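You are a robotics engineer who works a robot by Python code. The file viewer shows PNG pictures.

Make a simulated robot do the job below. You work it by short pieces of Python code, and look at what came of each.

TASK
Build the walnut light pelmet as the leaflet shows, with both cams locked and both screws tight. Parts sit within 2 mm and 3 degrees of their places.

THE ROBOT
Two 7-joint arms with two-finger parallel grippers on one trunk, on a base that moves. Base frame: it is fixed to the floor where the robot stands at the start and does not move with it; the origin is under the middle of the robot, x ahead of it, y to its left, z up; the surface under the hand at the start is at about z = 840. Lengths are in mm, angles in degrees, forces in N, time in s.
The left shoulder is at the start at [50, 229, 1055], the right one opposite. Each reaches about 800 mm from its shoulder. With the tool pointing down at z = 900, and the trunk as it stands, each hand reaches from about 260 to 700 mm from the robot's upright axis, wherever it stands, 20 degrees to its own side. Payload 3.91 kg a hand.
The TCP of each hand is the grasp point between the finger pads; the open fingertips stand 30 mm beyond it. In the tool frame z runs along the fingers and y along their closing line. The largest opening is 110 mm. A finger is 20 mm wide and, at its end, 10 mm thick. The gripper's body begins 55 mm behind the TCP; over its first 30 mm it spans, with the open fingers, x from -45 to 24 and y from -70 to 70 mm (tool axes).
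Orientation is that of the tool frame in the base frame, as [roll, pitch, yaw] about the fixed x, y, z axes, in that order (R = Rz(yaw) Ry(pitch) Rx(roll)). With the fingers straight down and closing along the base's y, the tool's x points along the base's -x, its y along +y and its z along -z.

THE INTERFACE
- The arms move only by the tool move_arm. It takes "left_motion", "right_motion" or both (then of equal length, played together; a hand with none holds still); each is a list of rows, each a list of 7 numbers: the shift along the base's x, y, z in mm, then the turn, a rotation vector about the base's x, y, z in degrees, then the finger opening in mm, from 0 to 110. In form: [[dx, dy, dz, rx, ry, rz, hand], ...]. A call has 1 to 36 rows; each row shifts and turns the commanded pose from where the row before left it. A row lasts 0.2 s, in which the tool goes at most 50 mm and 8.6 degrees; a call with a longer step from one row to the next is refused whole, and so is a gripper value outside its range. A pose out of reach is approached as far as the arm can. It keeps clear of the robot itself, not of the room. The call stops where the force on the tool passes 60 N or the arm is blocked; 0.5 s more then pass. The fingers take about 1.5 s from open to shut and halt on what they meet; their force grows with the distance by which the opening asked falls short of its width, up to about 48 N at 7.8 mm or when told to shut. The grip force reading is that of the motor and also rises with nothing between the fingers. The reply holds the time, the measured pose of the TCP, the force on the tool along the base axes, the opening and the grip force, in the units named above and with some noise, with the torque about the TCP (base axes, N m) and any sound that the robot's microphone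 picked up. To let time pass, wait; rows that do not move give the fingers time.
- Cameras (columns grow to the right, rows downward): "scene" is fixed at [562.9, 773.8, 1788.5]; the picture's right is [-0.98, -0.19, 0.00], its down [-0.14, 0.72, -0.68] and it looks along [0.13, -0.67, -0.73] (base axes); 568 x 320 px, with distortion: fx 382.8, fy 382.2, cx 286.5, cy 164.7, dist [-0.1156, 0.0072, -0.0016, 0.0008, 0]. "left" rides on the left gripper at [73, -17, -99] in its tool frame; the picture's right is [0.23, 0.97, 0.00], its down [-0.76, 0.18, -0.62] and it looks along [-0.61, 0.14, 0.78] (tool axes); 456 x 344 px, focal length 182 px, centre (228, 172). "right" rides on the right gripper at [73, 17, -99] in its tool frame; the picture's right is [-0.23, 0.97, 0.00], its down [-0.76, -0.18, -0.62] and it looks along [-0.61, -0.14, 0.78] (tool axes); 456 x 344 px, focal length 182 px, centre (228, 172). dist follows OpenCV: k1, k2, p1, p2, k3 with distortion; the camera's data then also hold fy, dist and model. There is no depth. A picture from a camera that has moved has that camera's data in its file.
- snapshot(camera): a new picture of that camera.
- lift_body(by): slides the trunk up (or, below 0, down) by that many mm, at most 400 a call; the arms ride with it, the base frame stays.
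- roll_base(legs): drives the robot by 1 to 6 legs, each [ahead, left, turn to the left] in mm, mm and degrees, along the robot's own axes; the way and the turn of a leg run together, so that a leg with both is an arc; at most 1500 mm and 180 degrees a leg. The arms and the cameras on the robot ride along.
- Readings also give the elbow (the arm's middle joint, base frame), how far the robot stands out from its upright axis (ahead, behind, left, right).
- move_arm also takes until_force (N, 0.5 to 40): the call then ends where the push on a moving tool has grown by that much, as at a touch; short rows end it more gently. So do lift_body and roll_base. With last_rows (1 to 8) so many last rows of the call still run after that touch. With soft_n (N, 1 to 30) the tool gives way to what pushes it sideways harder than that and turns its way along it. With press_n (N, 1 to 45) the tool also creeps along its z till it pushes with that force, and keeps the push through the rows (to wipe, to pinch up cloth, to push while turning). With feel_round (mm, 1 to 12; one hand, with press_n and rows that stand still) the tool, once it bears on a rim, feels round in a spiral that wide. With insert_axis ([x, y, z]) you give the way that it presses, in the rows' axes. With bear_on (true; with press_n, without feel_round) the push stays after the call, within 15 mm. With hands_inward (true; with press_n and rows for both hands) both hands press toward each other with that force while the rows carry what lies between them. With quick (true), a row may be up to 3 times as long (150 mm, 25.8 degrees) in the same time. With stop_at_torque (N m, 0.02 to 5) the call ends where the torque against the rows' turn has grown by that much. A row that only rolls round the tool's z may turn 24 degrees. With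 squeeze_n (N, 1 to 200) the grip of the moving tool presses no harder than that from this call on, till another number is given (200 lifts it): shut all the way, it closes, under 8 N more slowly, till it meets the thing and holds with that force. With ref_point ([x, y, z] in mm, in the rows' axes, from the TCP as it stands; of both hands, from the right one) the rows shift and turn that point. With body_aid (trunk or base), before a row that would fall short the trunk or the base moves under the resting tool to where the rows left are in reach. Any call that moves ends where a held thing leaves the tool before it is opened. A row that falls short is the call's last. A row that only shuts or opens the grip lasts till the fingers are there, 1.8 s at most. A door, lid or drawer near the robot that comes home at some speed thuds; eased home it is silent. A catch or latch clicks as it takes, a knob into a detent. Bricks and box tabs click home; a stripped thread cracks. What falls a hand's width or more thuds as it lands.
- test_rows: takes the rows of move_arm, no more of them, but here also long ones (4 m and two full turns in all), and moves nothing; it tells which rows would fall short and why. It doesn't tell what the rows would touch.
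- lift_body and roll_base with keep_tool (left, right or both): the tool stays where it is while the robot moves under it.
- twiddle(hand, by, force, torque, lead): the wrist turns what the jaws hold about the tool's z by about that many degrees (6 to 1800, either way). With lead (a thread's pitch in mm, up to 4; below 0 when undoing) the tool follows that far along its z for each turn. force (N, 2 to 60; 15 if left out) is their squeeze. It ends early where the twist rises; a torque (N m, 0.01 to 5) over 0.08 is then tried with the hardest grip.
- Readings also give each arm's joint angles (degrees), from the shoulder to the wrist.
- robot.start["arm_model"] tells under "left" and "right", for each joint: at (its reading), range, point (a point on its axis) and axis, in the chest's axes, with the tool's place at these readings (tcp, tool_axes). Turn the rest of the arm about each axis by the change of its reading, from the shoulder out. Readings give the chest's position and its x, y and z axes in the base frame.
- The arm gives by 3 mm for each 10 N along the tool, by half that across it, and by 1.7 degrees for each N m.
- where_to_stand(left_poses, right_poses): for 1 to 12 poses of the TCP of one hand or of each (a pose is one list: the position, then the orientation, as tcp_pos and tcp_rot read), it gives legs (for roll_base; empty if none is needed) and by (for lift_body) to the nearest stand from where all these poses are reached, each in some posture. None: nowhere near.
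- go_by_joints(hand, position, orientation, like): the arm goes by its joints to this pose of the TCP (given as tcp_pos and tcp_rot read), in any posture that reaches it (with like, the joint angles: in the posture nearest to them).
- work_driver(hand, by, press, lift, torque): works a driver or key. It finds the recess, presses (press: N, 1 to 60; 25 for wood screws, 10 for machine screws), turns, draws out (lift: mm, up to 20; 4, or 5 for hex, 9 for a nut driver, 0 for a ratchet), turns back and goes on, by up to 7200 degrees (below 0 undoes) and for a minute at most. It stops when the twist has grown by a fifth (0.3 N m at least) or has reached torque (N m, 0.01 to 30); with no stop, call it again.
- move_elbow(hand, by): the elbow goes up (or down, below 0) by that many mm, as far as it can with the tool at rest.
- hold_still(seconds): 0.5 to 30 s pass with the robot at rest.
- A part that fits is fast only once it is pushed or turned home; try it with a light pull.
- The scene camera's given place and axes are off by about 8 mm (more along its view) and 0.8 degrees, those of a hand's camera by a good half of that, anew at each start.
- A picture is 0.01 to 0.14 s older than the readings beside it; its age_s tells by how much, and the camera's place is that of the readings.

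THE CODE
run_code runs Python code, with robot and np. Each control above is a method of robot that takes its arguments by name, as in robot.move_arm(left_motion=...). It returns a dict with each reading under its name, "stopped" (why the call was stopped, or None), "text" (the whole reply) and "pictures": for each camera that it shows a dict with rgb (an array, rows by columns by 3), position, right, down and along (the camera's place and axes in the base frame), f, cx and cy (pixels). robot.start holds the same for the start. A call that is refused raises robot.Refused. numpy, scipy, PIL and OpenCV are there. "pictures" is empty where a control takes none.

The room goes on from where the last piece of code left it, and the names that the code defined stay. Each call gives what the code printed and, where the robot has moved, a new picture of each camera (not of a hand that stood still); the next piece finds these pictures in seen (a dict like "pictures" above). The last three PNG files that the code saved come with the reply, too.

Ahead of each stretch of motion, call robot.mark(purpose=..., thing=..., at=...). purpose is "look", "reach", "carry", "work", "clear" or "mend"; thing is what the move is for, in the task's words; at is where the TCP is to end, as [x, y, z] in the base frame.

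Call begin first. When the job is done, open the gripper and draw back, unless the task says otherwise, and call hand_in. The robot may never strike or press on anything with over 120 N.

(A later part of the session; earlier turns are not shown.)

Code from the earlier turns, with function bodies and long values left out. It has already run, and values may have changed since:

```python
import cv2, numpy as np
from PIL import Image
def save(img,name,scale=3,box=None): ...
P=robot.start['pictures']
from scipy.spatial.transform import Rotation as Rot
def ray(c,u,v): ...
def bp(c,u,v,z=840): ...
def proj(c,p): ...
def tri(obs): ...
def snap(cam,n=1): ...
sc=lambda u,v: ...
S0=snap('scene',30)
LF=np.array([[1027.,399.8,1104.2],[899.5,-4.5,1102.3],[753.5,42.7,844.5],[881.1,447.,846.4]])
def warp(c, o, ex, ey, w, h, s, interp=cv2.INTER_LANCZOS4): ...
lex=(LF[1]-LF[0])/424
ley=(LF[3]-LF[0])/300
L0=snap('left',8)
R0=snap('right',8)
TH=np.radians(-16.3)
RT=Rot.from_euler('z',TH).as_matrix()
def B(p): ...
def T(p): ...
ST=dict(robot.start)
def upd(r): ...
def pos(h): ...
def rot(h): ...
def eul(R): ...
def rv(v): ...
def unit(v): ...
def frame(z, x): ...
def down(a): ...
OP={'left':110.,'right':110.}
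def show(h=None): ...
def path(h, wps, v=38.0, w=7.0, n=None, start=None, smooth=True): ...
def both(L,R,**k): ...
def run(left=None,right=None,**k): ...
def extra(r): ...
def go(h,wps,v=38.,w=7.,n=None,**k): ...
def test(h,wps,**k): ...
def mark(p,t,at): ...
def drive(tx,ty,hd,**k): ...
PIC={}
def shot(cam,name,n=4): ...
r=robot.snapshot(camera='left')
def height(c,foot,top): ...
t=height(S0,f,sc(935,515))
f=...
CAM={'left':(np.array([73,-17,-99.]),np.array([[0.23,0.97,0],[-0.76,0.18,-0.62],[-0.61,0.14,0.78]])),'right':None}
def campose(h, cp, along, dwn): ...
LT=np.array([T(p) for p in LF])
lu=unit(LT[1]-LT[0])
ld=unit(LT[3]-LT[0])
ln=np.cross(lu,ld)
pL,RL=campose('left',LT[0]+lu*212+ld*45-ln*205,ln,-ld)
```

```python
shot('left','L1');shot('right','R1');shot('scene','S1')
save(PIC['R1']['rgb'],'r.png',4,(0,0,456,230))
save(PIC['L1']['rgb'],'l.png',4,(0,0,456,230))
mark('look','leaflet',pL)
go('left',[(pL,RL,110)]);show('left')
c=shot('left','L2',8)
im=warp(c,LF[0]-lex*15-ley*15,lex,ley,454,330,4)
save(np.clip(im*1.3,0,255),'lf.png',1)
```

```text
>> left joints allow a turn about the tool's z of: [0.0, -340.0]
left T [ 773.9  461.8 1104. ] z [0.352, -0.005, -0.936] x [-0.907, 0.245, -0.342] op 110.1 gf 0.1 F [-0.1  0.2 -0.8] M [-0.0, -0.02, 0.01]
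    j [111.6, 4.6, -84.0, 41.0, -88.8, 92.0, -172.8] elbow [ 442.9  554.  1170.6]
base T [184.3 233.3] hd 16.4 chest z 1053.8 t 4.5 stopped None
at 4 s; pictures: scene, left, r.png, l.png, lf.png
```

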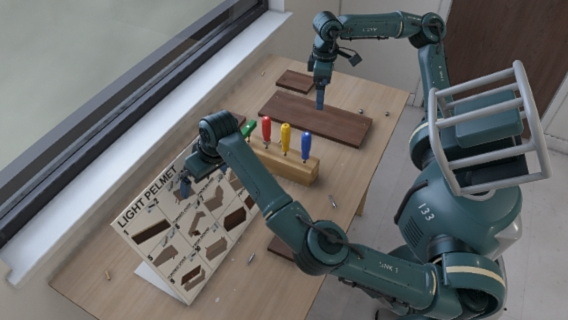

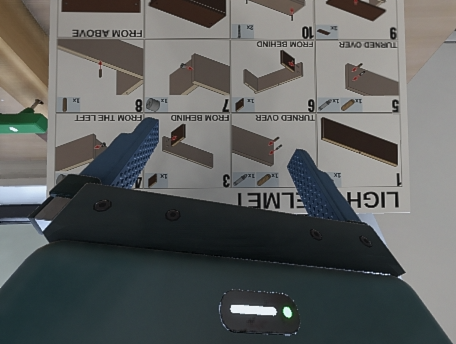

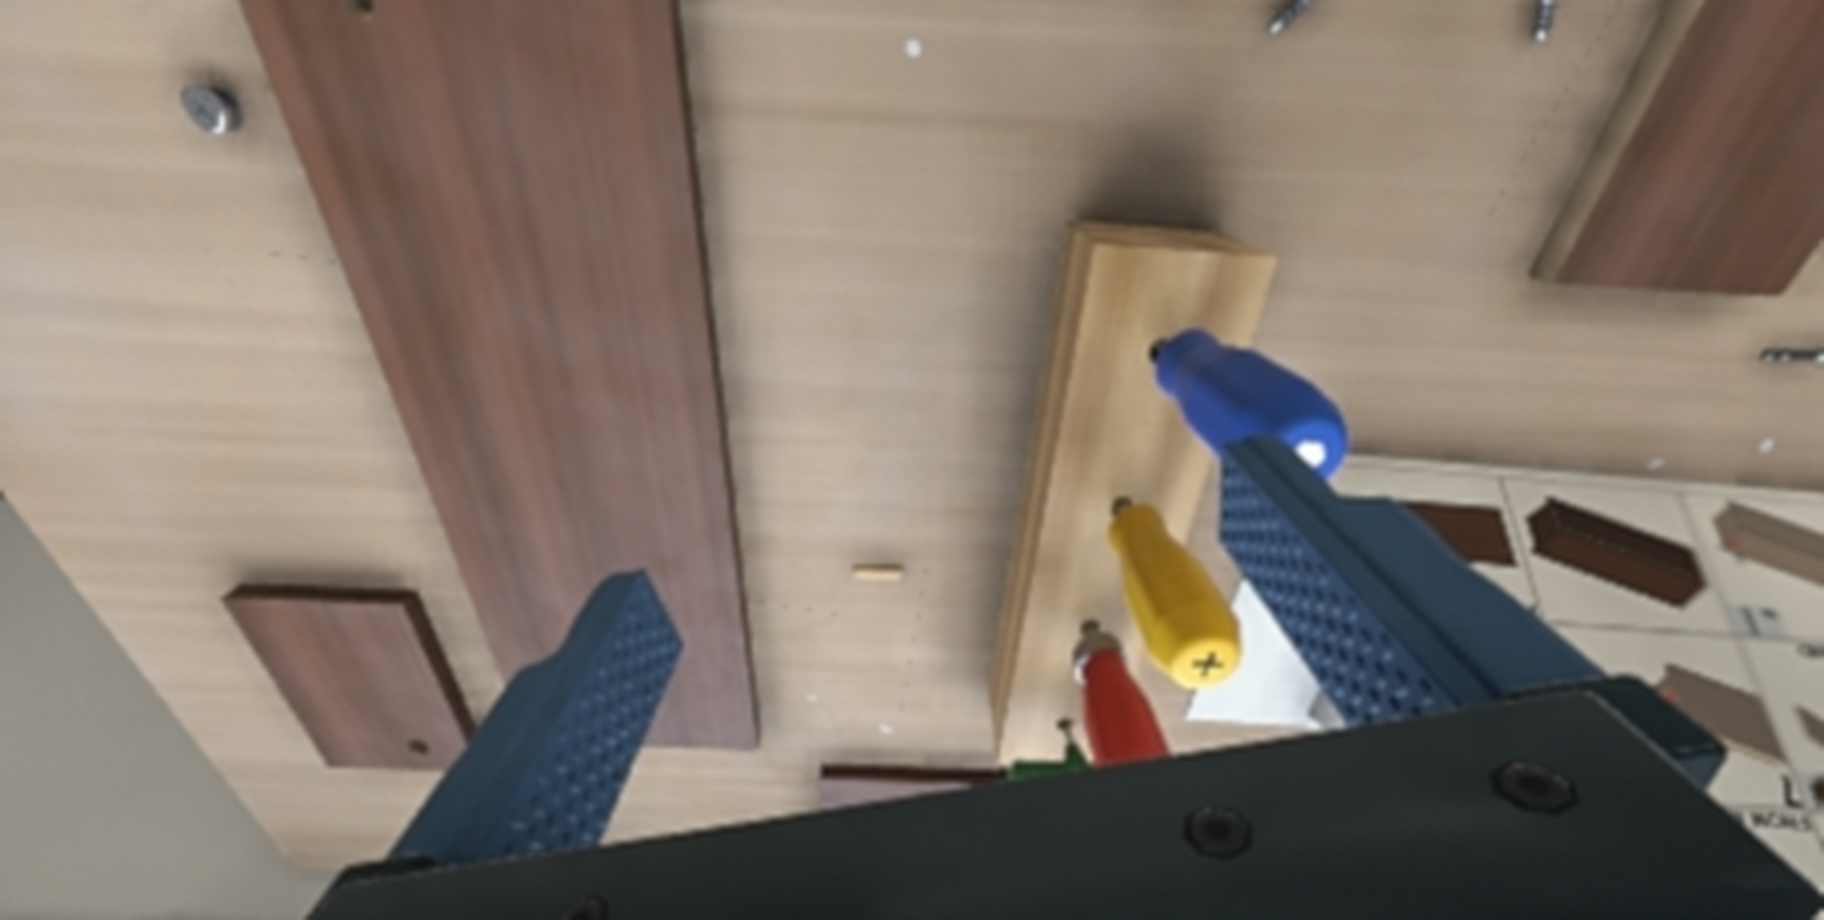

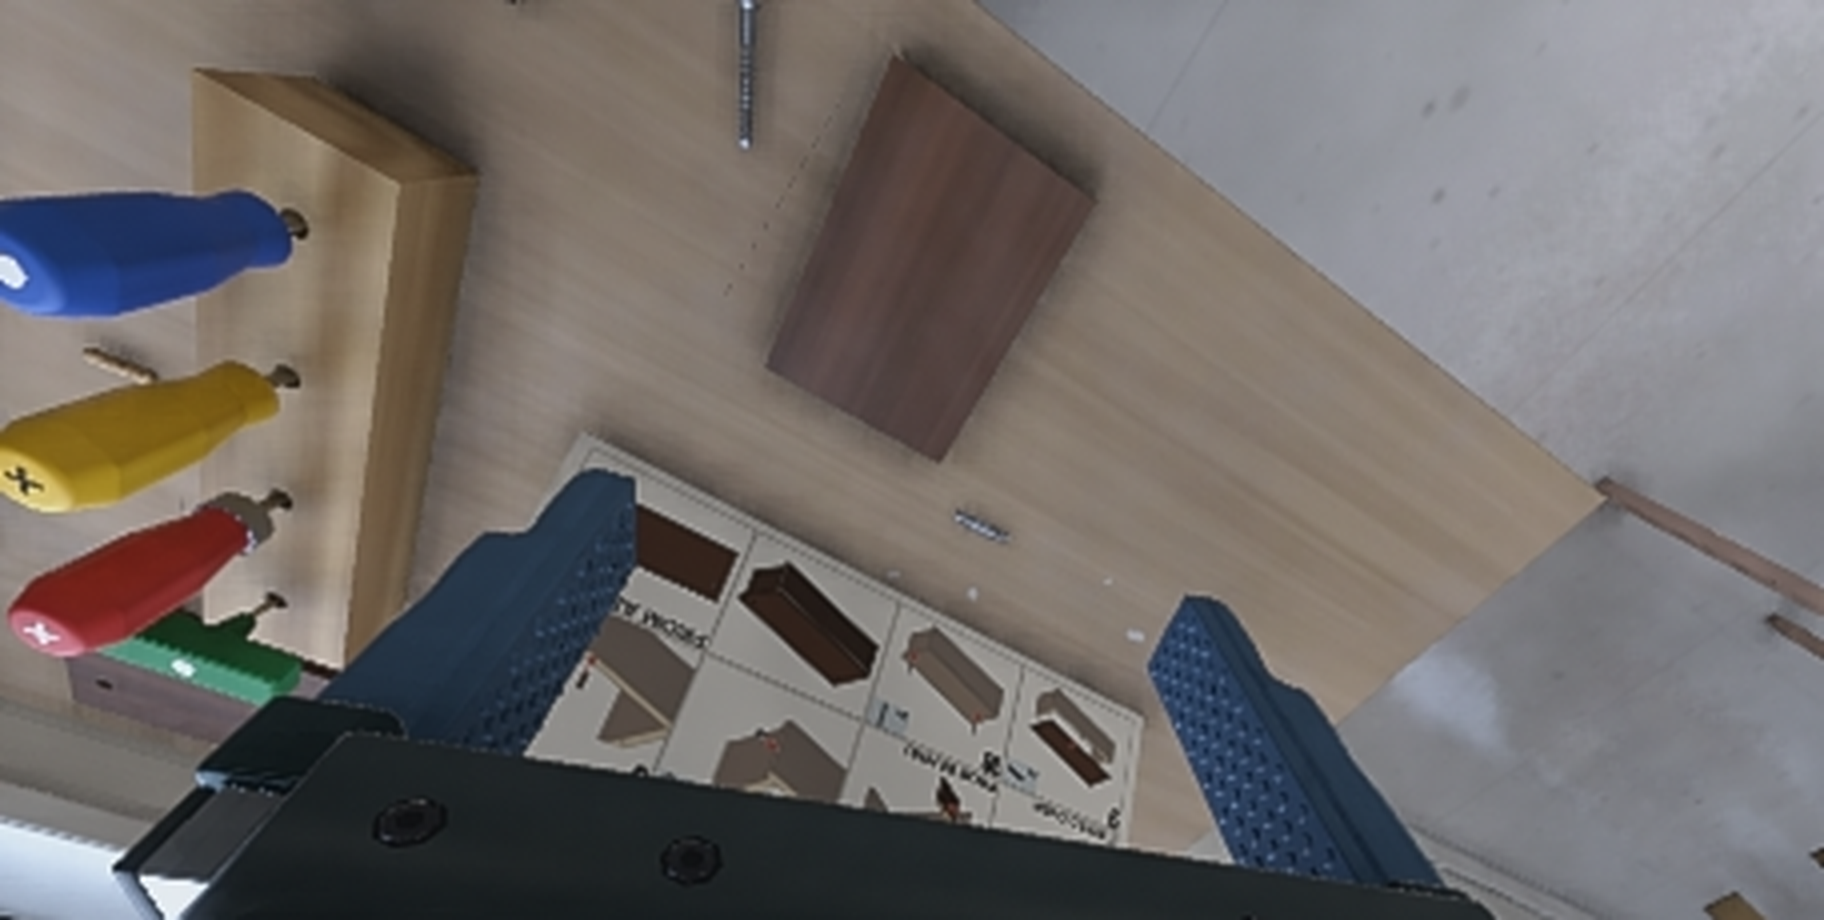

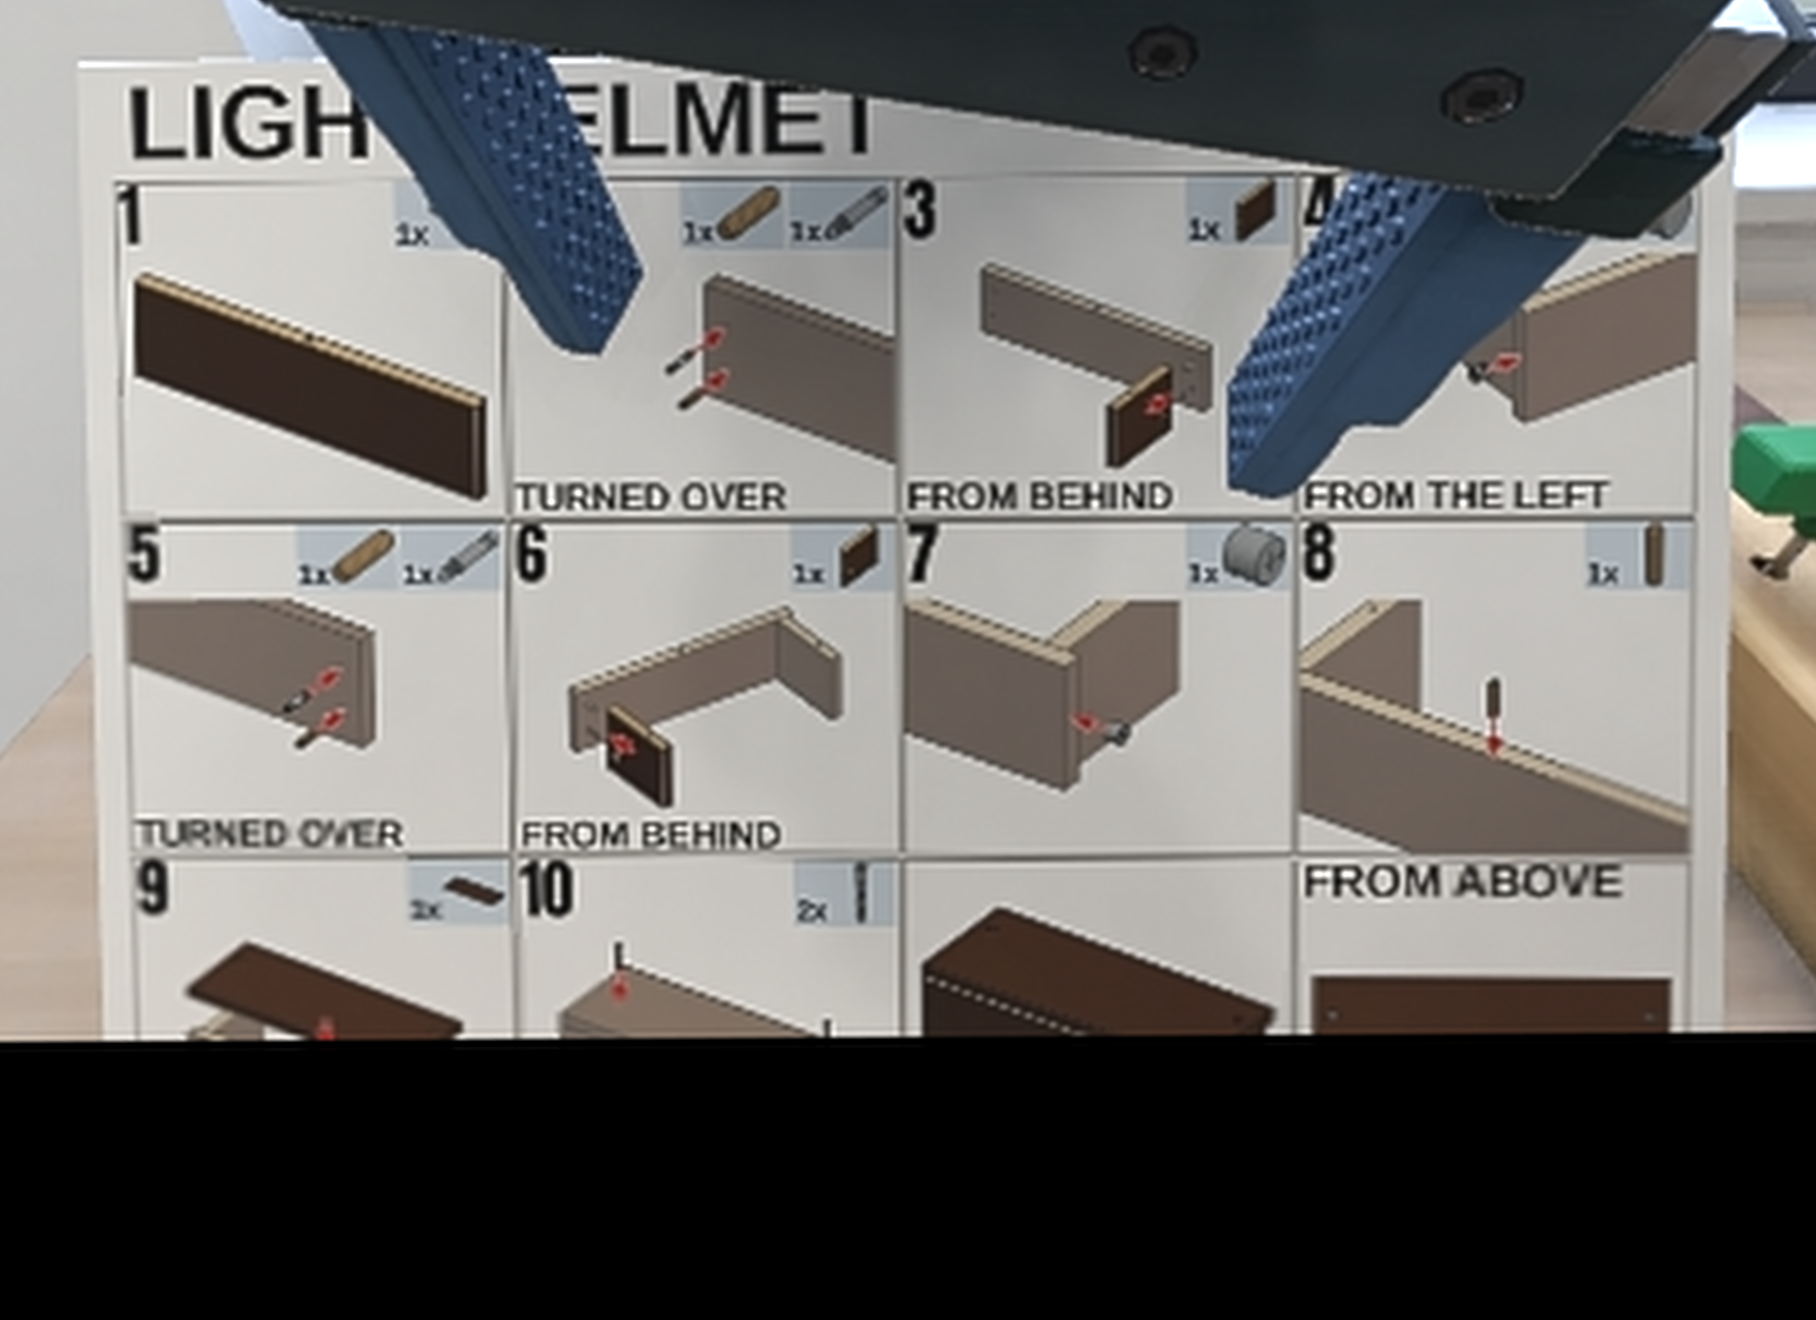

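```python
c=shot('left','L2',16)
im=warp(c,LF[0]+lex*100+ley*25,lex,ley,320,90,6);save(np.clip((im/255)**0.75*290,0,255),'a.png',1)
im=warp(c,LF[0]+lex*10+ley*112,lex,ley,210,90,8);save(np.clip((im/255)**0.75*290,0,255),'b.png',1)
im=warp(c,LF[0]+lex*205+ley*112,lex,ley,210,135,8);save(np.clip((im/255)**0.75*290,0,255),'c.png',1)
```

```text
at 4 s; pictures: a.png, b.png, c.png
```

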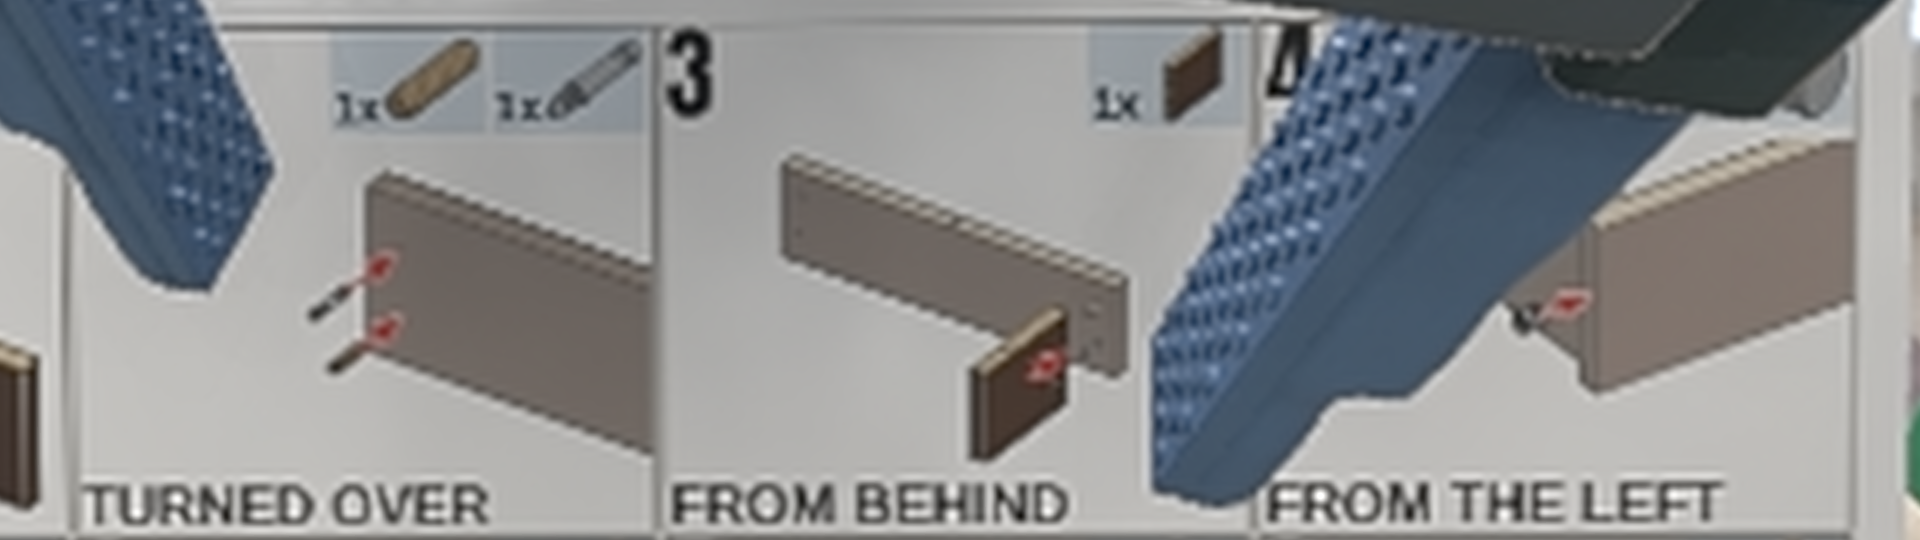

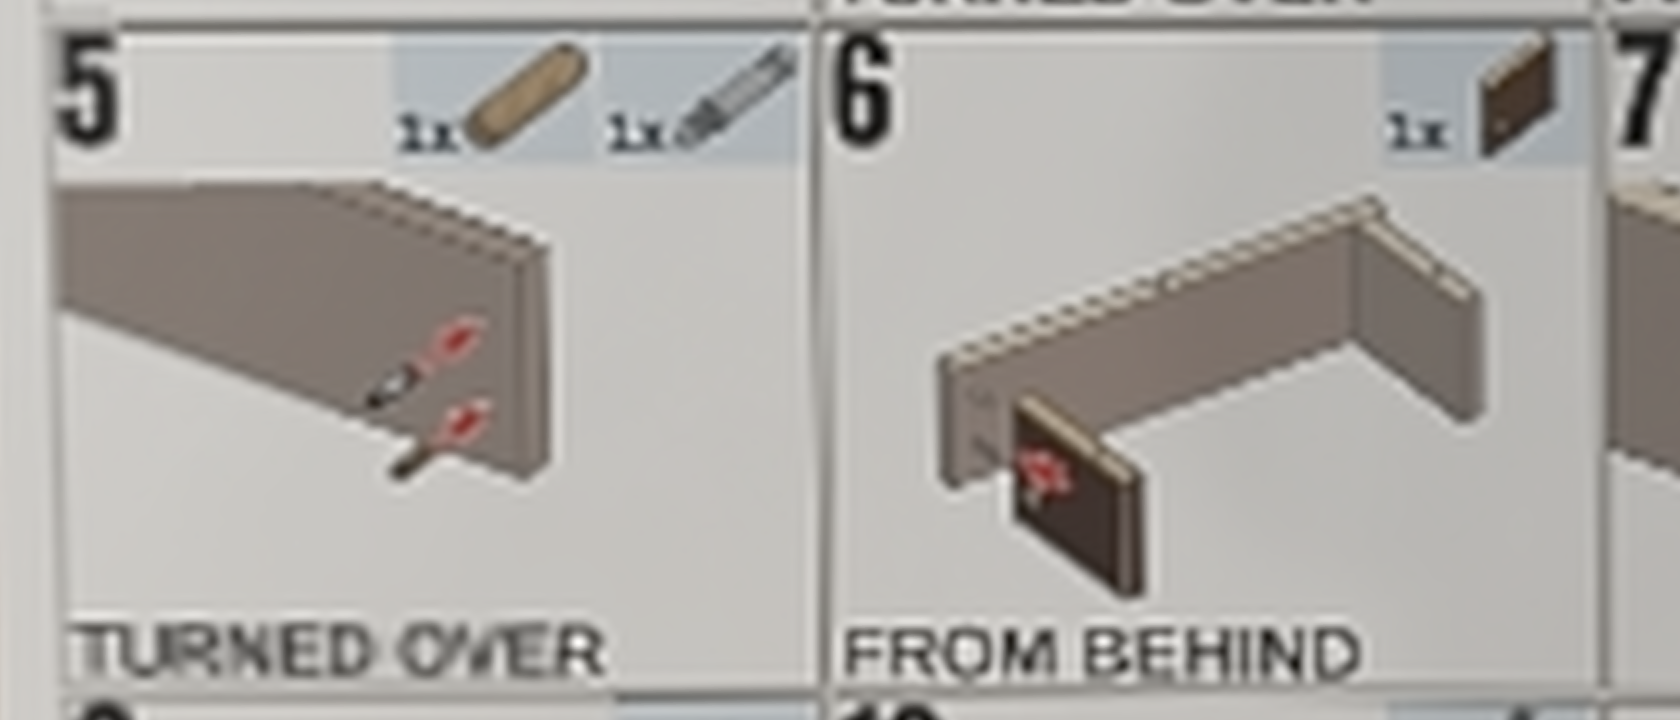

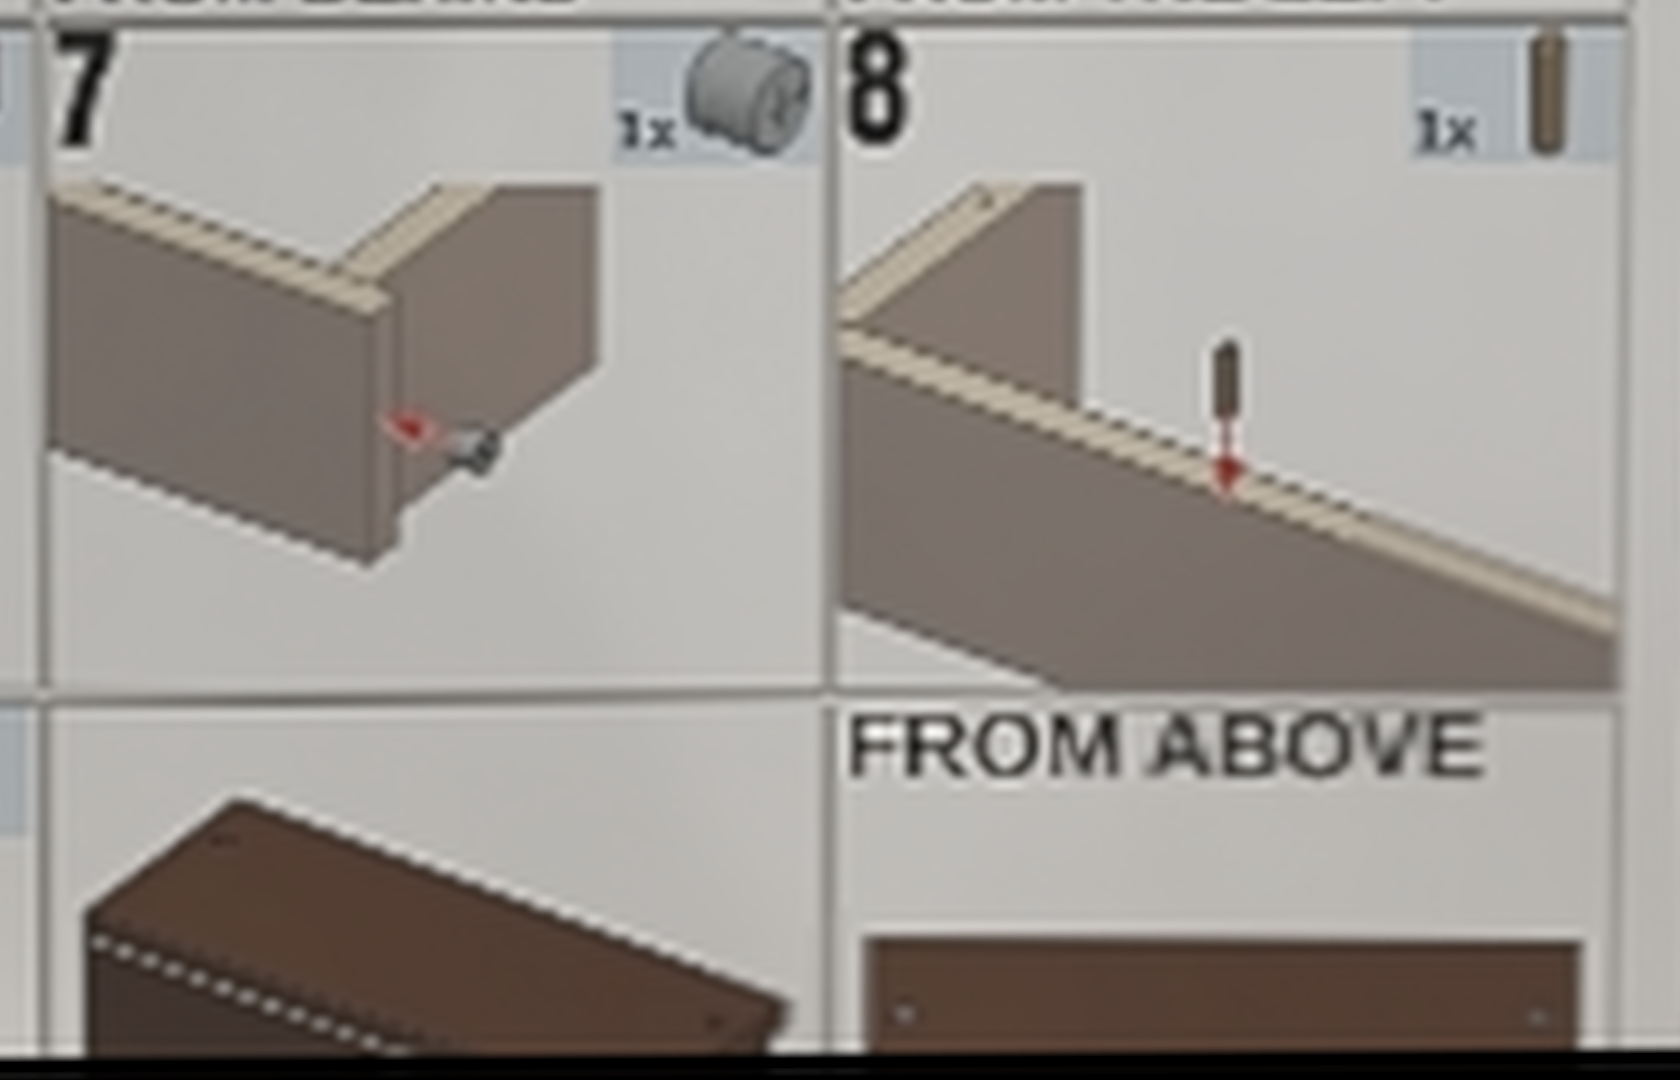

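```python
from PIL import ImageDraw
def toolcam(h):
    p,R=CAM[h];return dict(position=p,right=R[0],down=R[1],along=R[2],f=181.8,cx=228.,cy=172.)
def view(c,box,s,name,pts=None,lines=None,gam=1.,gain=1.,grid=0):
    a=np.clip((np.asarray(c['rgb'],float)/255)**gam*255*gain,0,255).astype(np.uint8)
    im=Image.fromarray(a).crop(box).resize((int((box[2]-box[0])*s),int((box[3]-box[1])*s)),Image.BICUBIC)
    d=ImageDraw.Draw(im);f=lambda q:((q[0]-box[0]+0.5)*s-0.5,(q[1]-box[1]+0.5)*s-0.5)
    if grid:
        for u in range((box[0]//grid+1)*grid,box[2],grid):
            x=f((u,0))[0];d.line([x,0,x,8],fill=(255,255,0));d.text((x+2,8),str(u),fill=(255,255,0))
        for v in range((box[1]//grid+1)*grid,box[3],grid):
            y=f((0,v))[1];d.line([0,y,8,y],fill=(255,255,0));d.text((10,y-4),str(v),fill=(255,255,0))
    for q in (pts if pts is not None else []):
        x,y=f(q);d.line([x-5,y,x+5,y],fill=(255,0,0));d.line([x,y-5,x,y+5],fill=(255,0,0))
    for l in (lines or []):
        d.line([f(q) for q in l],fill=(0,255,0))
    if name: im.save(name)
    return im
def px(box,s,x,y): return (box[0]+(x+0.5)/s-0.5,box[1]+(y+0.5)/s-0.5)
def mosaic(ims,name,cols=2):
    w=max(i.width for i in ims);h=max(i.height for i in ims);rows=(len(ims)+cols-1)//cols
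    m=Image.new('RGB',(w*cols,h*rows))
    for k,i in enumerate(ims): m.paste(i,((k%cols)*w,(k//cols)*h))
    m.save(name)
ims=[]
for h,c,bx in(('left',PIC['L2'],[(110,105,180,175),(275,140,345,210)]),('right',PIC['R0'],[(120,130,190,200),(290,100,360,170)])):
    tc=toolcam(h)
    for b,sg in zip(bx,(-1,1)):
        ln_=[proj(tc,[[10,sg*55,-10],[10,sg*55,30],[-10,sg*55,30],[-10,sg*55,-10]]),proj(tc,[[10,sg*55,30],[10,sg*65,30],[10,sg*65,10]])]
        ims.append(view(c,b,10,None,lines=ln_,gam=0.7))
mosaic(ims,'a.png')
```

```text
at 4 s; pictures: a.png
```

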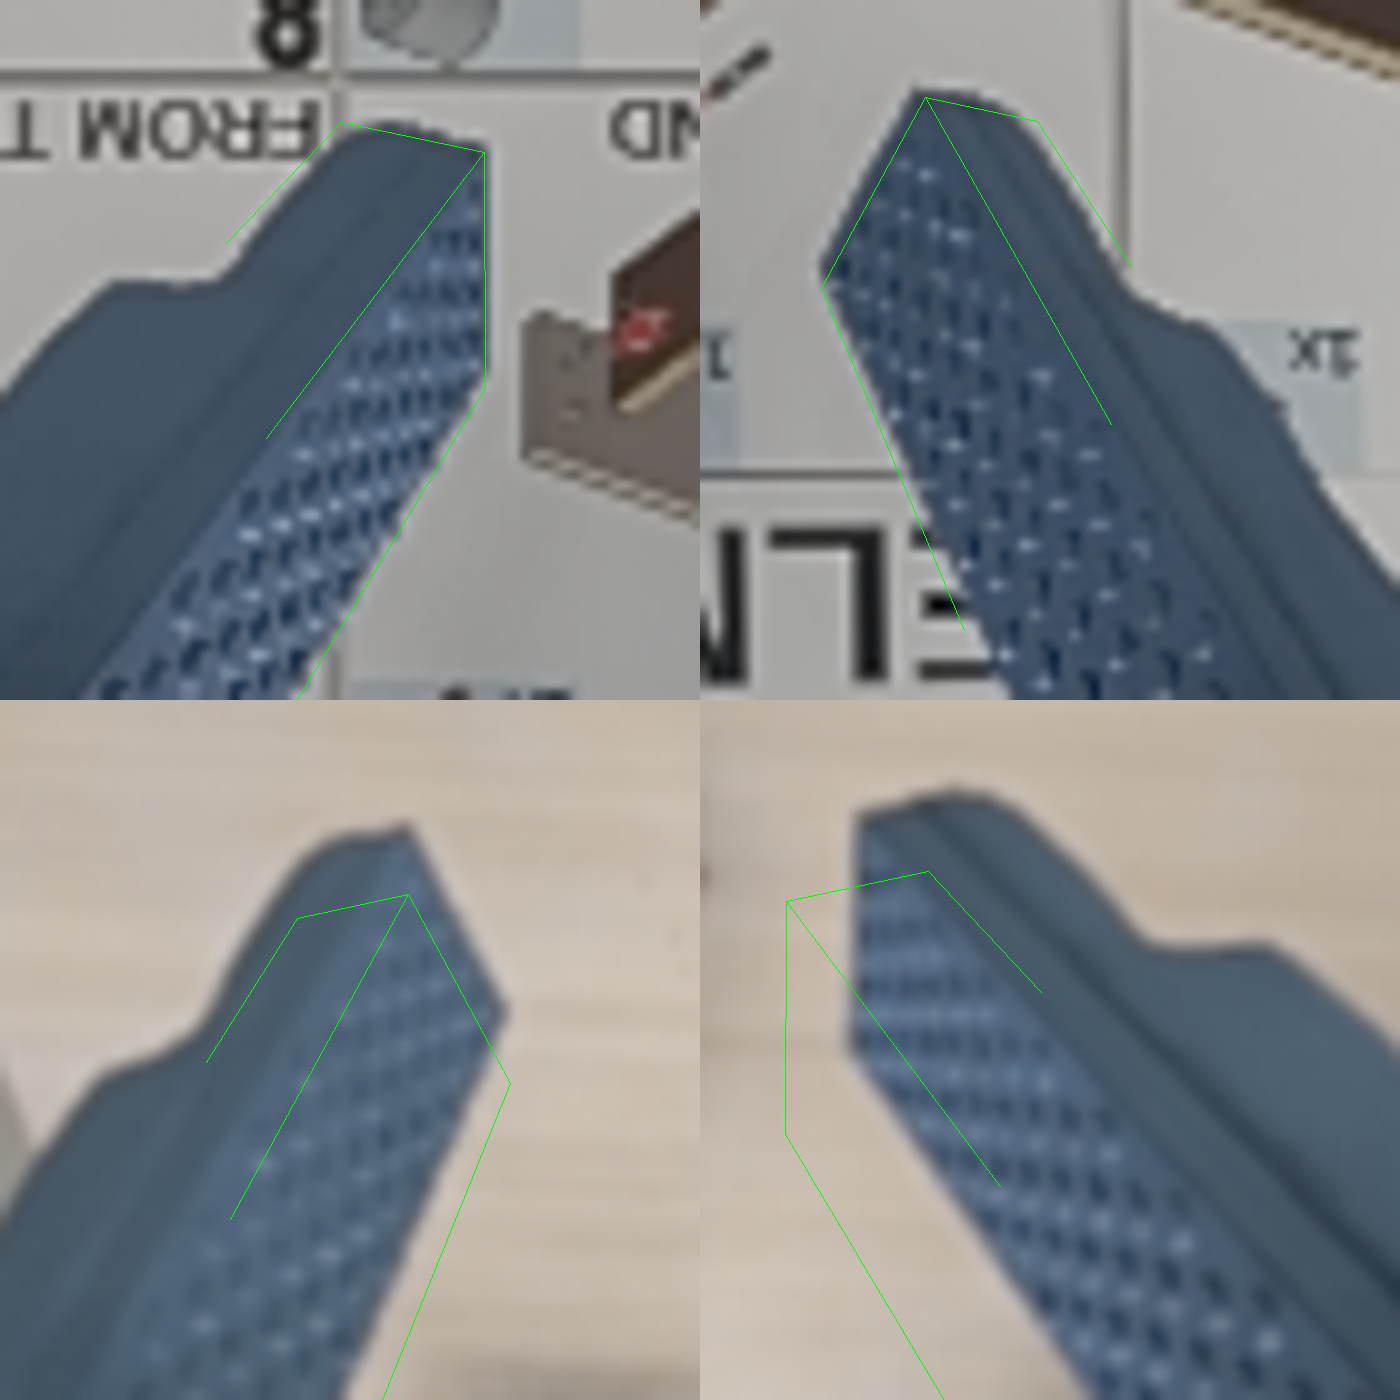

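```python
for h in('left','right'):
    cs=[robot.snapshot(camera=h)['pictures'][h] for i in range(10)]
    ps=np.array([c['position'] for c in cs]);al=np.array([c['along'] for c in cs])
    print(h,ps.mean(0),ps.std(0).round(2).tolist(),al.std(0).round(4).tolist(),rot(h).T@(ps.mean(0)-pos(h)))
for h in('left','right'):
    c=seen[h] if h in seen else None
    if c: print(h,rot(h).T@(c['position']-pos(h)))
view(PIC['L2'],(20,160,430,344),4,'a.png',gam=0.5,grid=20)
view(PIC['R1'],(40,160,456,344),4,'b.png',gam=0.5,grid=20)
```

```text
left [ 770.6  256.5 1169.9] [0.0, 0.0, 0.0] [0.0, 0.0, 0.0] [ 74.  -18.4 -99.1]
right [ 568.6 -118.8 1227.9] [0.0, 0.0, 0.0] [0.0, 0.0, 0.0] [ 73.2  17.5 -99.2]
left [ 74.  -18.4 -99.1]
right [ 73.2  17.5 -99.2]
at 4 s; pictures: a.png, b.png
```

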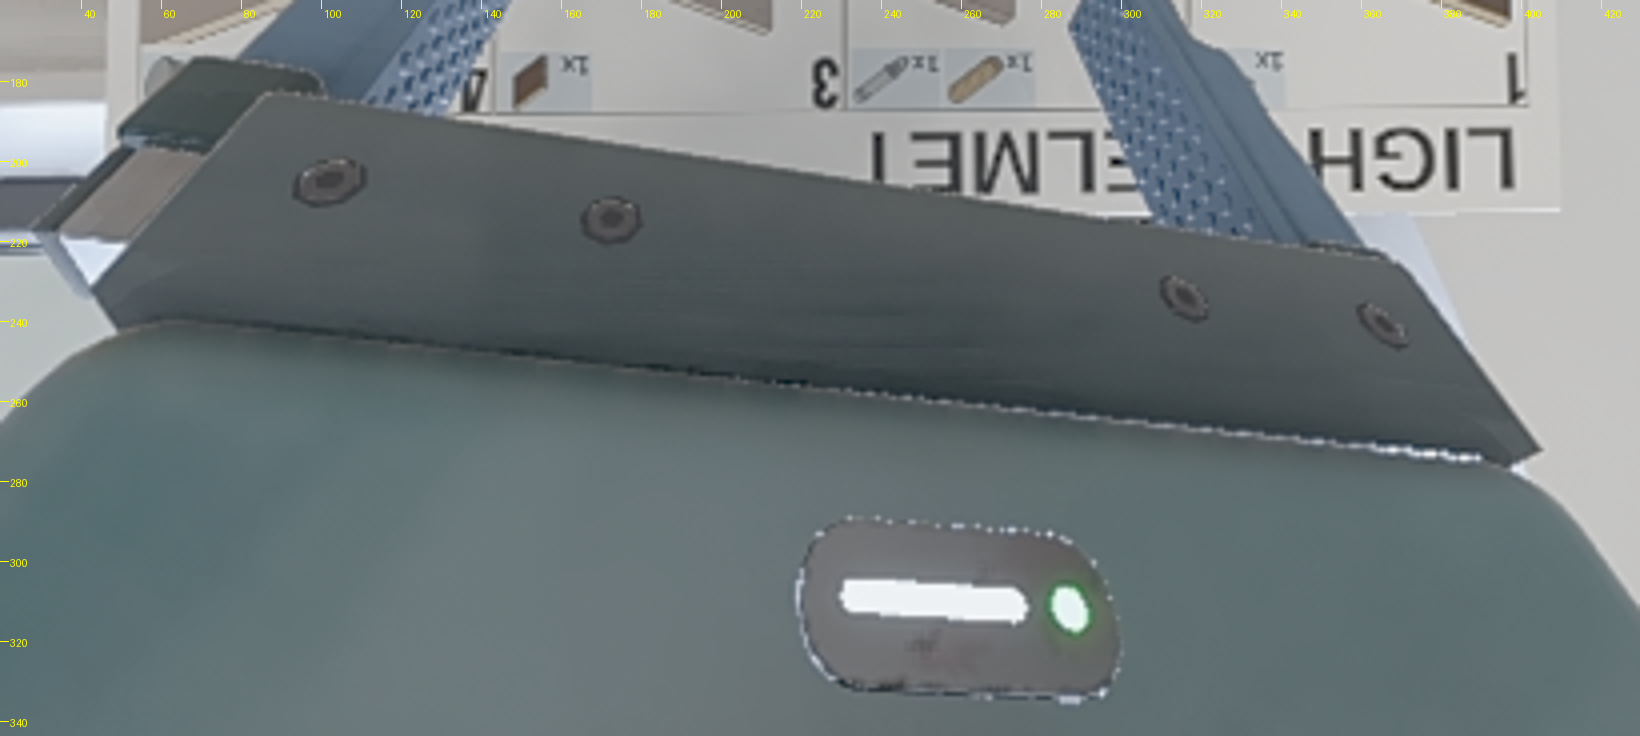

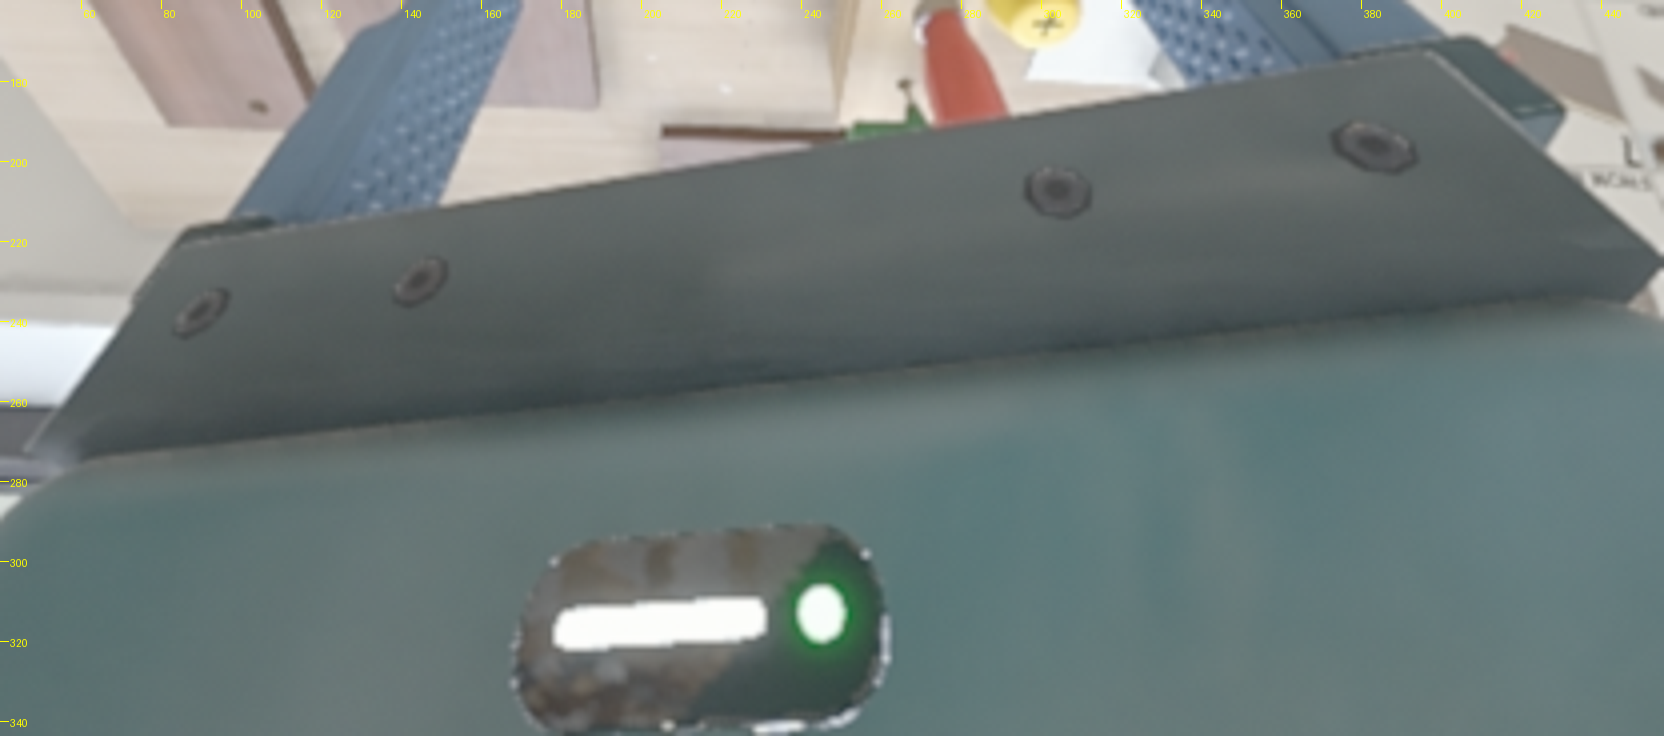

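```python
from scipy.optimize import least_squares
def nominal(h):
    s=-1 if h=='left' else 1
    p=np.array([73,17*s,-99.]);a=unit([-73,-17*s,94.]);r=unit([-17*s,73,0]);return p,np.array([r,np.cross(a,r),a])
CAM={h:nominal(h) for h in('left','right')}
print(np.round(CAM['left'][1],4).tolist())
DEL={'left':np.zeros(6),'right':np.zeros(6),'scene':np.zeros(6)}
def cal(c,D=None):
    d=(D or DEL)[c['cam']];Rc=np.array([c['right'],c['down'],c['along']],float)
    u,s,vt=np.linalg.svd(Rc);Rc=u@vt
    o=dict(c);o['position']=np.array(c['position'])+Rc.T@d[:3];R2=(Rc.T@rv(d[3:])).T
    o['right'],o['down'],o['along']=R2;return o
def tcam(c,D=None):   # calibrated, in table frame
    if isinstance(c,str): c=PIC[c]
    o=cal(c,D)
    for k in('position','right','down','along'): o[k]=T(o[k])
    return o
def toolcam(h,D=None):
    p,R=CAM[h];return cal(dict(position=p,right=R[0],down=R[1],along=R[2],f=181.8,cx=228.,cy=172.,cam=h),D)
def tcp_of(c):
    if isinstance(c,str): c=PIC[c]
    Rc=np.array([c['right'],c['down'],c['along']],float);u,s,vt=np.linalg.svd(Rc);Rc=u@vt
    R=Rc.T@CAM[c['cam']][1];return np.array(c['position'])-R@CAM[c['cam']][0],R
TO=[]  # tool-frame observations (hand,name,uv)
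def addT(h,box,s,d):
    for k,v in d.items(): TO.append((h,k,px(box,s,*v)))
addT('left',(110,105),10,{'f+-110':(487,148),'f--110':(488,372)});addT('left',(275,140),10,{'f++110':(218,88),'f-+110':(119,268)})
addT('right',(120,130),10,{'f+-110':(410,120),'f--110':(509,312)});addT('right',(290,100),10,{'f++110':(155,115),'f-+110':(149,350)})
addT('left',(20,160),4,{'s2-':(329,181),'s1-':(611,219),'s1+':(1184,298),'s2+':(1383,324),'led':(1069,609),'c1-':(263,95),'c1+':(1398,261),'c2+':(1542,450),'c2-':(92,290)})
addT('right',(40,160),4,{'s2-':(201,312),'s1-':(420,281),'s1+':(1058,191),'s2+':(1375,146),'led':(821,613),'c1-':(180,243),'c1+':(1428,52),'c2+':(1664,262),'c2-':(22,454)})
WO=[];ZC={}
def addW(pic,box,s,d,sig=0.6):
    for k,v in d.items(): WO.append((pic,k,px(box,s,*v),sig))
addW('R1',(0,0),4,{'blkR':(1090,243),'blkL':(1277,257),'sBfr':(1553,281),'sBfl':(1781,294),'sp1':(913,48),'sp2':(1765,445),'sp3':(1655,464),'topfl':(755,747),'smnr':(224,600),'smnl':(416,602),'smfr':(328,766),'tip2':(1541,38),'hB':(1158,352),'hY':(1122,505)})
addW('L1',(0,0),4,{'blkR':(194,69),'blkL':(400,183),'sBnr':(897,57),'sBnl':(1095,201),'sBfr':(767,366),'sBfl':(940,463),'sp2':(972,593),'sp3':(893,574),'sp4':(1108,581),'sp5':(1135,635),'tblL':(1607,497),'tip2':(745,145),'hB':(294,223),'hY':(286,377)})
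addW('R0',(0,0),3,{'topnr':(646,341),'topnl':(867,352),'toph':(705,373),'tblR':(233,180),'tip2':(1312,377)},0.8)
addW('L0',(0,0),3,{'topnr':(42,160),'topnl':(323,291),'toph':(127,230),'tblL':(1156,601),'tip2':(723,478),'sBnr':(806,456),'sBfr':(727,565),'sBfl':(802,597),'blkL':(572,531),'blkR':(497,503)},0.8)
addW('S0',(0,0),3,{'topnr':(1117,356),'topnl':(1076,432),'topfl':(777,338),'topfr':(833,272),'smnr':(952,233),'smnl':(920,273),'smfr':(862,209),'smfl':(829,247),'sBfr':(858,659),'sBnr':(988,712),'sBnl':(942,798),'sBfl':(804,738),'sp1':(1026,493),'sp2':(698,778),'sp3':(716,729),'sp4':(704,870),'sp5':(652,899),'hB':(913,487),'hY':(855,466)},0.8)
for k in('sp1','sp2','sp3','sp4','sp5','tblL','tblR'): ZC[k]='tab'
for k in('sBfr','sBfl','sBnr','sBnl','topfl','topfr','topnr','topnl','toph','smnr','smnl','smfr','smfl'): ZC[k]='brd'
for k in('blkR','blkL','hB','hY'): ZC[k]='blk'
ZP={'tab':(840,3),'brd':(856,4),'blk':(908,10)}
def bundle(verbose=True):
    global DEL,WP,ZV,TP
    names=sorted({o[1] for o in WO});init=[]
    for k in names:
        ob=[(tcam(p),*uv) for p,n,uv,s in WO if n==k]
        init.append(bp(*ob[0],ZP[ZC[k]][0]) if k in ZC else tri(ob)[0])
    tn=['s1','s2','c1','c2','led'];ti=[[24,25,-60],[24,50,-60],[24,55,-55],[24,55,-70],[24,8,-95]]
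    zn=list(ZP)
    x0=np.r_[DEL['left'],DEL['right'],DEL['scene'],[10,30,0],np.ravel(ti),[ZP[k][0] for k in zn],np.ravel(init)]
    def un(x):
        D={'left':x[:6],'right':x[6:12],'scene':x[12:18]};fg=x[18:21];tp=dict(zip(tn,x[21:36].reshape(-1,3)));zv=dict(zip(zn,x[36:36+len(zn)]));wp=dict(zip(names,x[36+len(zn):].reshape(-1,3)));return D,fg,tp,zv,wp
    def res(x,lab=False):
        D,fg,tp,zv,wp=un(x);r=[];L=[]
        tc={h:toolcam(h,D) for h in('left','right')};wc={p:tcam(p,D) for p in {o[0] for o in WO}}
        for h,k,uv in TO:
            if k[0]=='f': p=[fg[0]*(1 if k[1]=='+' else -1),(float(k[3:])/2+fg[2])*(1 if k[2]=='+' else -1),fg[1]]
            elif k=='led': p=tp[k]
            else: p=tp[k[:2]]*[1,1 if k[2]=='+' else -1,1]
            e=proj(tc[h],p)-uv;r+=list(e/(0.4 if k[0] in'fsl' else 1.));L.append((h,k,e))
        for p,k,uv,s in WO:
            e=proj(wc[p],wp[k])-uv;r+=list(e/s);L.append((p,k,e))
        for k in names:
            if k in ZC: r.append((wp[k][2]-zv[ZC[k]])/0.2)
        for k in zn: r.append((zv[k]-ZP[k][0])/ZP[k][1])
        for h in('left','right'): r+=list(D[h]/[3,3,5,.4,.4,.4])
        r+=list(D['scene']/[6,6,12,.7,.7,.7]);r+=list((fg-[10,30,0])/[.4,.4,.4])
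        return L if lab else np.array(r)
    s=least_squares(res,x0,loss='soft_l1',f_scale=2)
    DEL,fg,TP,ZV,WP=un(s.x);sd=np.sqrt(np.diag(np.linalg.pinv(s.jac.T@s.jac)))
    if verbose:
        for i,h in enumerate(DEL): print(h,DEL[h].round(2).tolist(),'sd',sd[6*i:6*i+6].round(2).tolist())
        print('finger',fg.round(2).tolist(),{k:round(v,1) for k,v in ZV.items()},TP)
        print([(a,b,e.round(1).tolist()) for a,b,e in res(s.x,True) if np.abs(e).max()>1.0])
bundle()
for k,v in WP.items(): print(k,v)
```

```text
[[0.2268, 0.9739, 0.0], [-0.7615, 0.1773, -0.6234], [-0.6072, 0.1414, 0.7819]]
left [-2.12, 0.67, 0.02, 0.25, 0.59, 0.31] sd [0.35, 0.63, 1.06, 0.21, 0.12, 0.07]
right [-2.48, 3.22, 5.67, -0.53, -0.07, -0.09] sd [0.26, 0.63, 1.02, 0.23, 0.1, 0.07]
scene [1.11, -1.35, 12.01, -0.13, -0.48, 0.56] sd [4.87, 4.54, 4.67, 0.2, 0.23, 0.21]
finger [9.52, 29.96, 0.25] {'tab': np.float64(837.5), 'brd': np.float64(855.4), 'blk': np.float64(906.6)} {'s1': array([ 23.2,  25.1, -62.5]), 's2': array([ 23.2,  45.8, -62.5]), 'c1': array([ 21.5,  55.7, -53.1]), 'c2': array([ 23.4,  53.8, -73.1]), 'led': array([ 24.5,   6.5, -86.4])}
[('R1', 'blkR', [1.1, 0.5]), ('R0', 'topnl', [1.1, 0.5]), ('L0', 'topnl', [-1.5, -0.3]), ('L0', 'tblL', [1.1, 0.1]), ('L0', 'sBnr', [-0.4, 1.1]), ('L0', 'sBfr', [-2.5, -0.7]), ('L0', 'blkL', [1.2, 1.1]), ('S0', 'topnl', [-0.1, 1.2]), ('S0', 'smnl', [-0.3, 1.5]), ('S0', 'sBnl', [0.3, 1.1])]
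blkL [624.3 182.6 906.6]
blkR [624.3 113.1 906.6]
hB [660.2 147.  906.6]
hY [727.8 147.2 906.7]
sBfl [632.3 438.6 855.4]
sBfr [632.7 333.7 855.4]
sBnl [491.9 437.1 855.4]
sBnr [492.3 333.9 855.4]
smfl [ 976.2 -250.6  855.4]
smfr [ 979.9 -356.7  855.4]
smnl [ 835.6 -242.5  855.4]
smnr [ 840.  -355.9  855.4]
sp1 [569.7  41.4 837.5]
sp2 [704.5 508.  837.5]
sp3 [717.6 455.7 837.5]
sp4 [652.6 581.7 837.5]
sp5 [677.6 625.7 837.5]
tblL [455.8 811.4 837.5]
tblR [ 466.9 -462.2  837.5]
tip2 [553.  287.8 841.7]
topfl [943.3 -49.1 855.4]
topfr [ 944.1 -202.4  855.4]
toph [ 567.6 -165.6  855.4]
topnl [546.8 -51.2 855.4]
topnr [ 547.1 -208.2  855.4]
at 4 s; pictures: none, as the robot has not moved
```

```python
def top(pic,x0,x1,y0,y1,z,s,name=None,gam=0.8,grid=20,pts=None,lines=None,gain=1.):
    # top-down: picture up = +tx, picture left = +ty
    c=tcam(pic);a=warp(c,[x1,y1,z],[0,-1,0],[-1,0,0],y1-y0,x1-x0,s,cv2.INTER_CUBIC)
    im=Image.fromarray(np.clip((a/255)**gam*255*gain,0,255).astype(np.uint8));d=ImageDraw.Draw(im)
    f=lambda p:((y1-p[1])*s,(x1-p[0])*s)
    for y in range(int(np.ceil(y0/grid))*grid,int(y1)+1,grid):
        u=(y1-y)*s;d.line([u,0,u,8],fill=(255,255,0));d.text((u+2,8),str(y),fill=(255,255,0))
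    for x in range(int(np.ceil(x0/grid))*grid,int(x1)+1,grid):
        v=(x1-x)*s;d.line([0,v,8,v],fill=(255,255,0));d.text((10,v-4),str(x),fill=(255,255,0))
    for p in (pts if pts is not None else []):
        x,y=f(p);d.line([x-5,y,x+5,y],fill=(255,0,0));d.line([x,y-5,x,y+5],fill=(255,0,0))
    for l in (lines or []): d.line([f(p) for p in l],fill=(0,255,0))
    if name: im.save(name)
    return im
top('S0',440,1150,-500,850,838,1.3,'a.png',grid=50)
print(bp(tcam('R1'),*px((0,0),4,821,779),855.4),bp(tcam('L1'),*px((0,0),4,103,685),855.4),bp(tcam('L1'),*px((0,0),4,72,700),855.4))
print([bp(tcam('S0'),*px((200,40),6,u,v),855.4) for u,v in[(133,419),(275,466),(152,446),(212,464)]])
print('dowels',bp(tcam('R1'),*px((0,0),4,877,573),841.5),bp(tcam('S0'),*sc(322,825),841.5),bp(tcam('S0'),*sc(790,220),841.5))
print('prop',bp(tcam('R1'),*px((0,0),4,1186,720),838),bp(tcam('S0'),*sc(403,818),838))
view(PIC['L2'],(0,60,120,240),7,'b.png',grid=20,gam=0.8)
print(robot.where_to_stand(right_poses=[list(B([1030,190,872]))+list(eul(down(-90)))])['text'])
```

```text
[973.5  -3.5 855.4] [1052.6   13.7  855.4] [1079.2   -6.4  855.4]
[array([1078.2,   -2.6,  855.4]), array([972.2,  -3.1, 855.4]), array([1052.2,   14.5,  855.4]), array([1008.6,   12.6,  855.4])]
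dowels [807.9  32.8 841.5] [983.5 714.8 841.5] [1068.1 -301.8  841.5]
prop [916.6 254.7 838. ] [923.  671.3 838. ]
legs: [[75.0, -75.0, 0.0], [0.0, 0.0, 60.0]]
by: -100.0
at 4 s; pictures: scene, a.png, b.png
```

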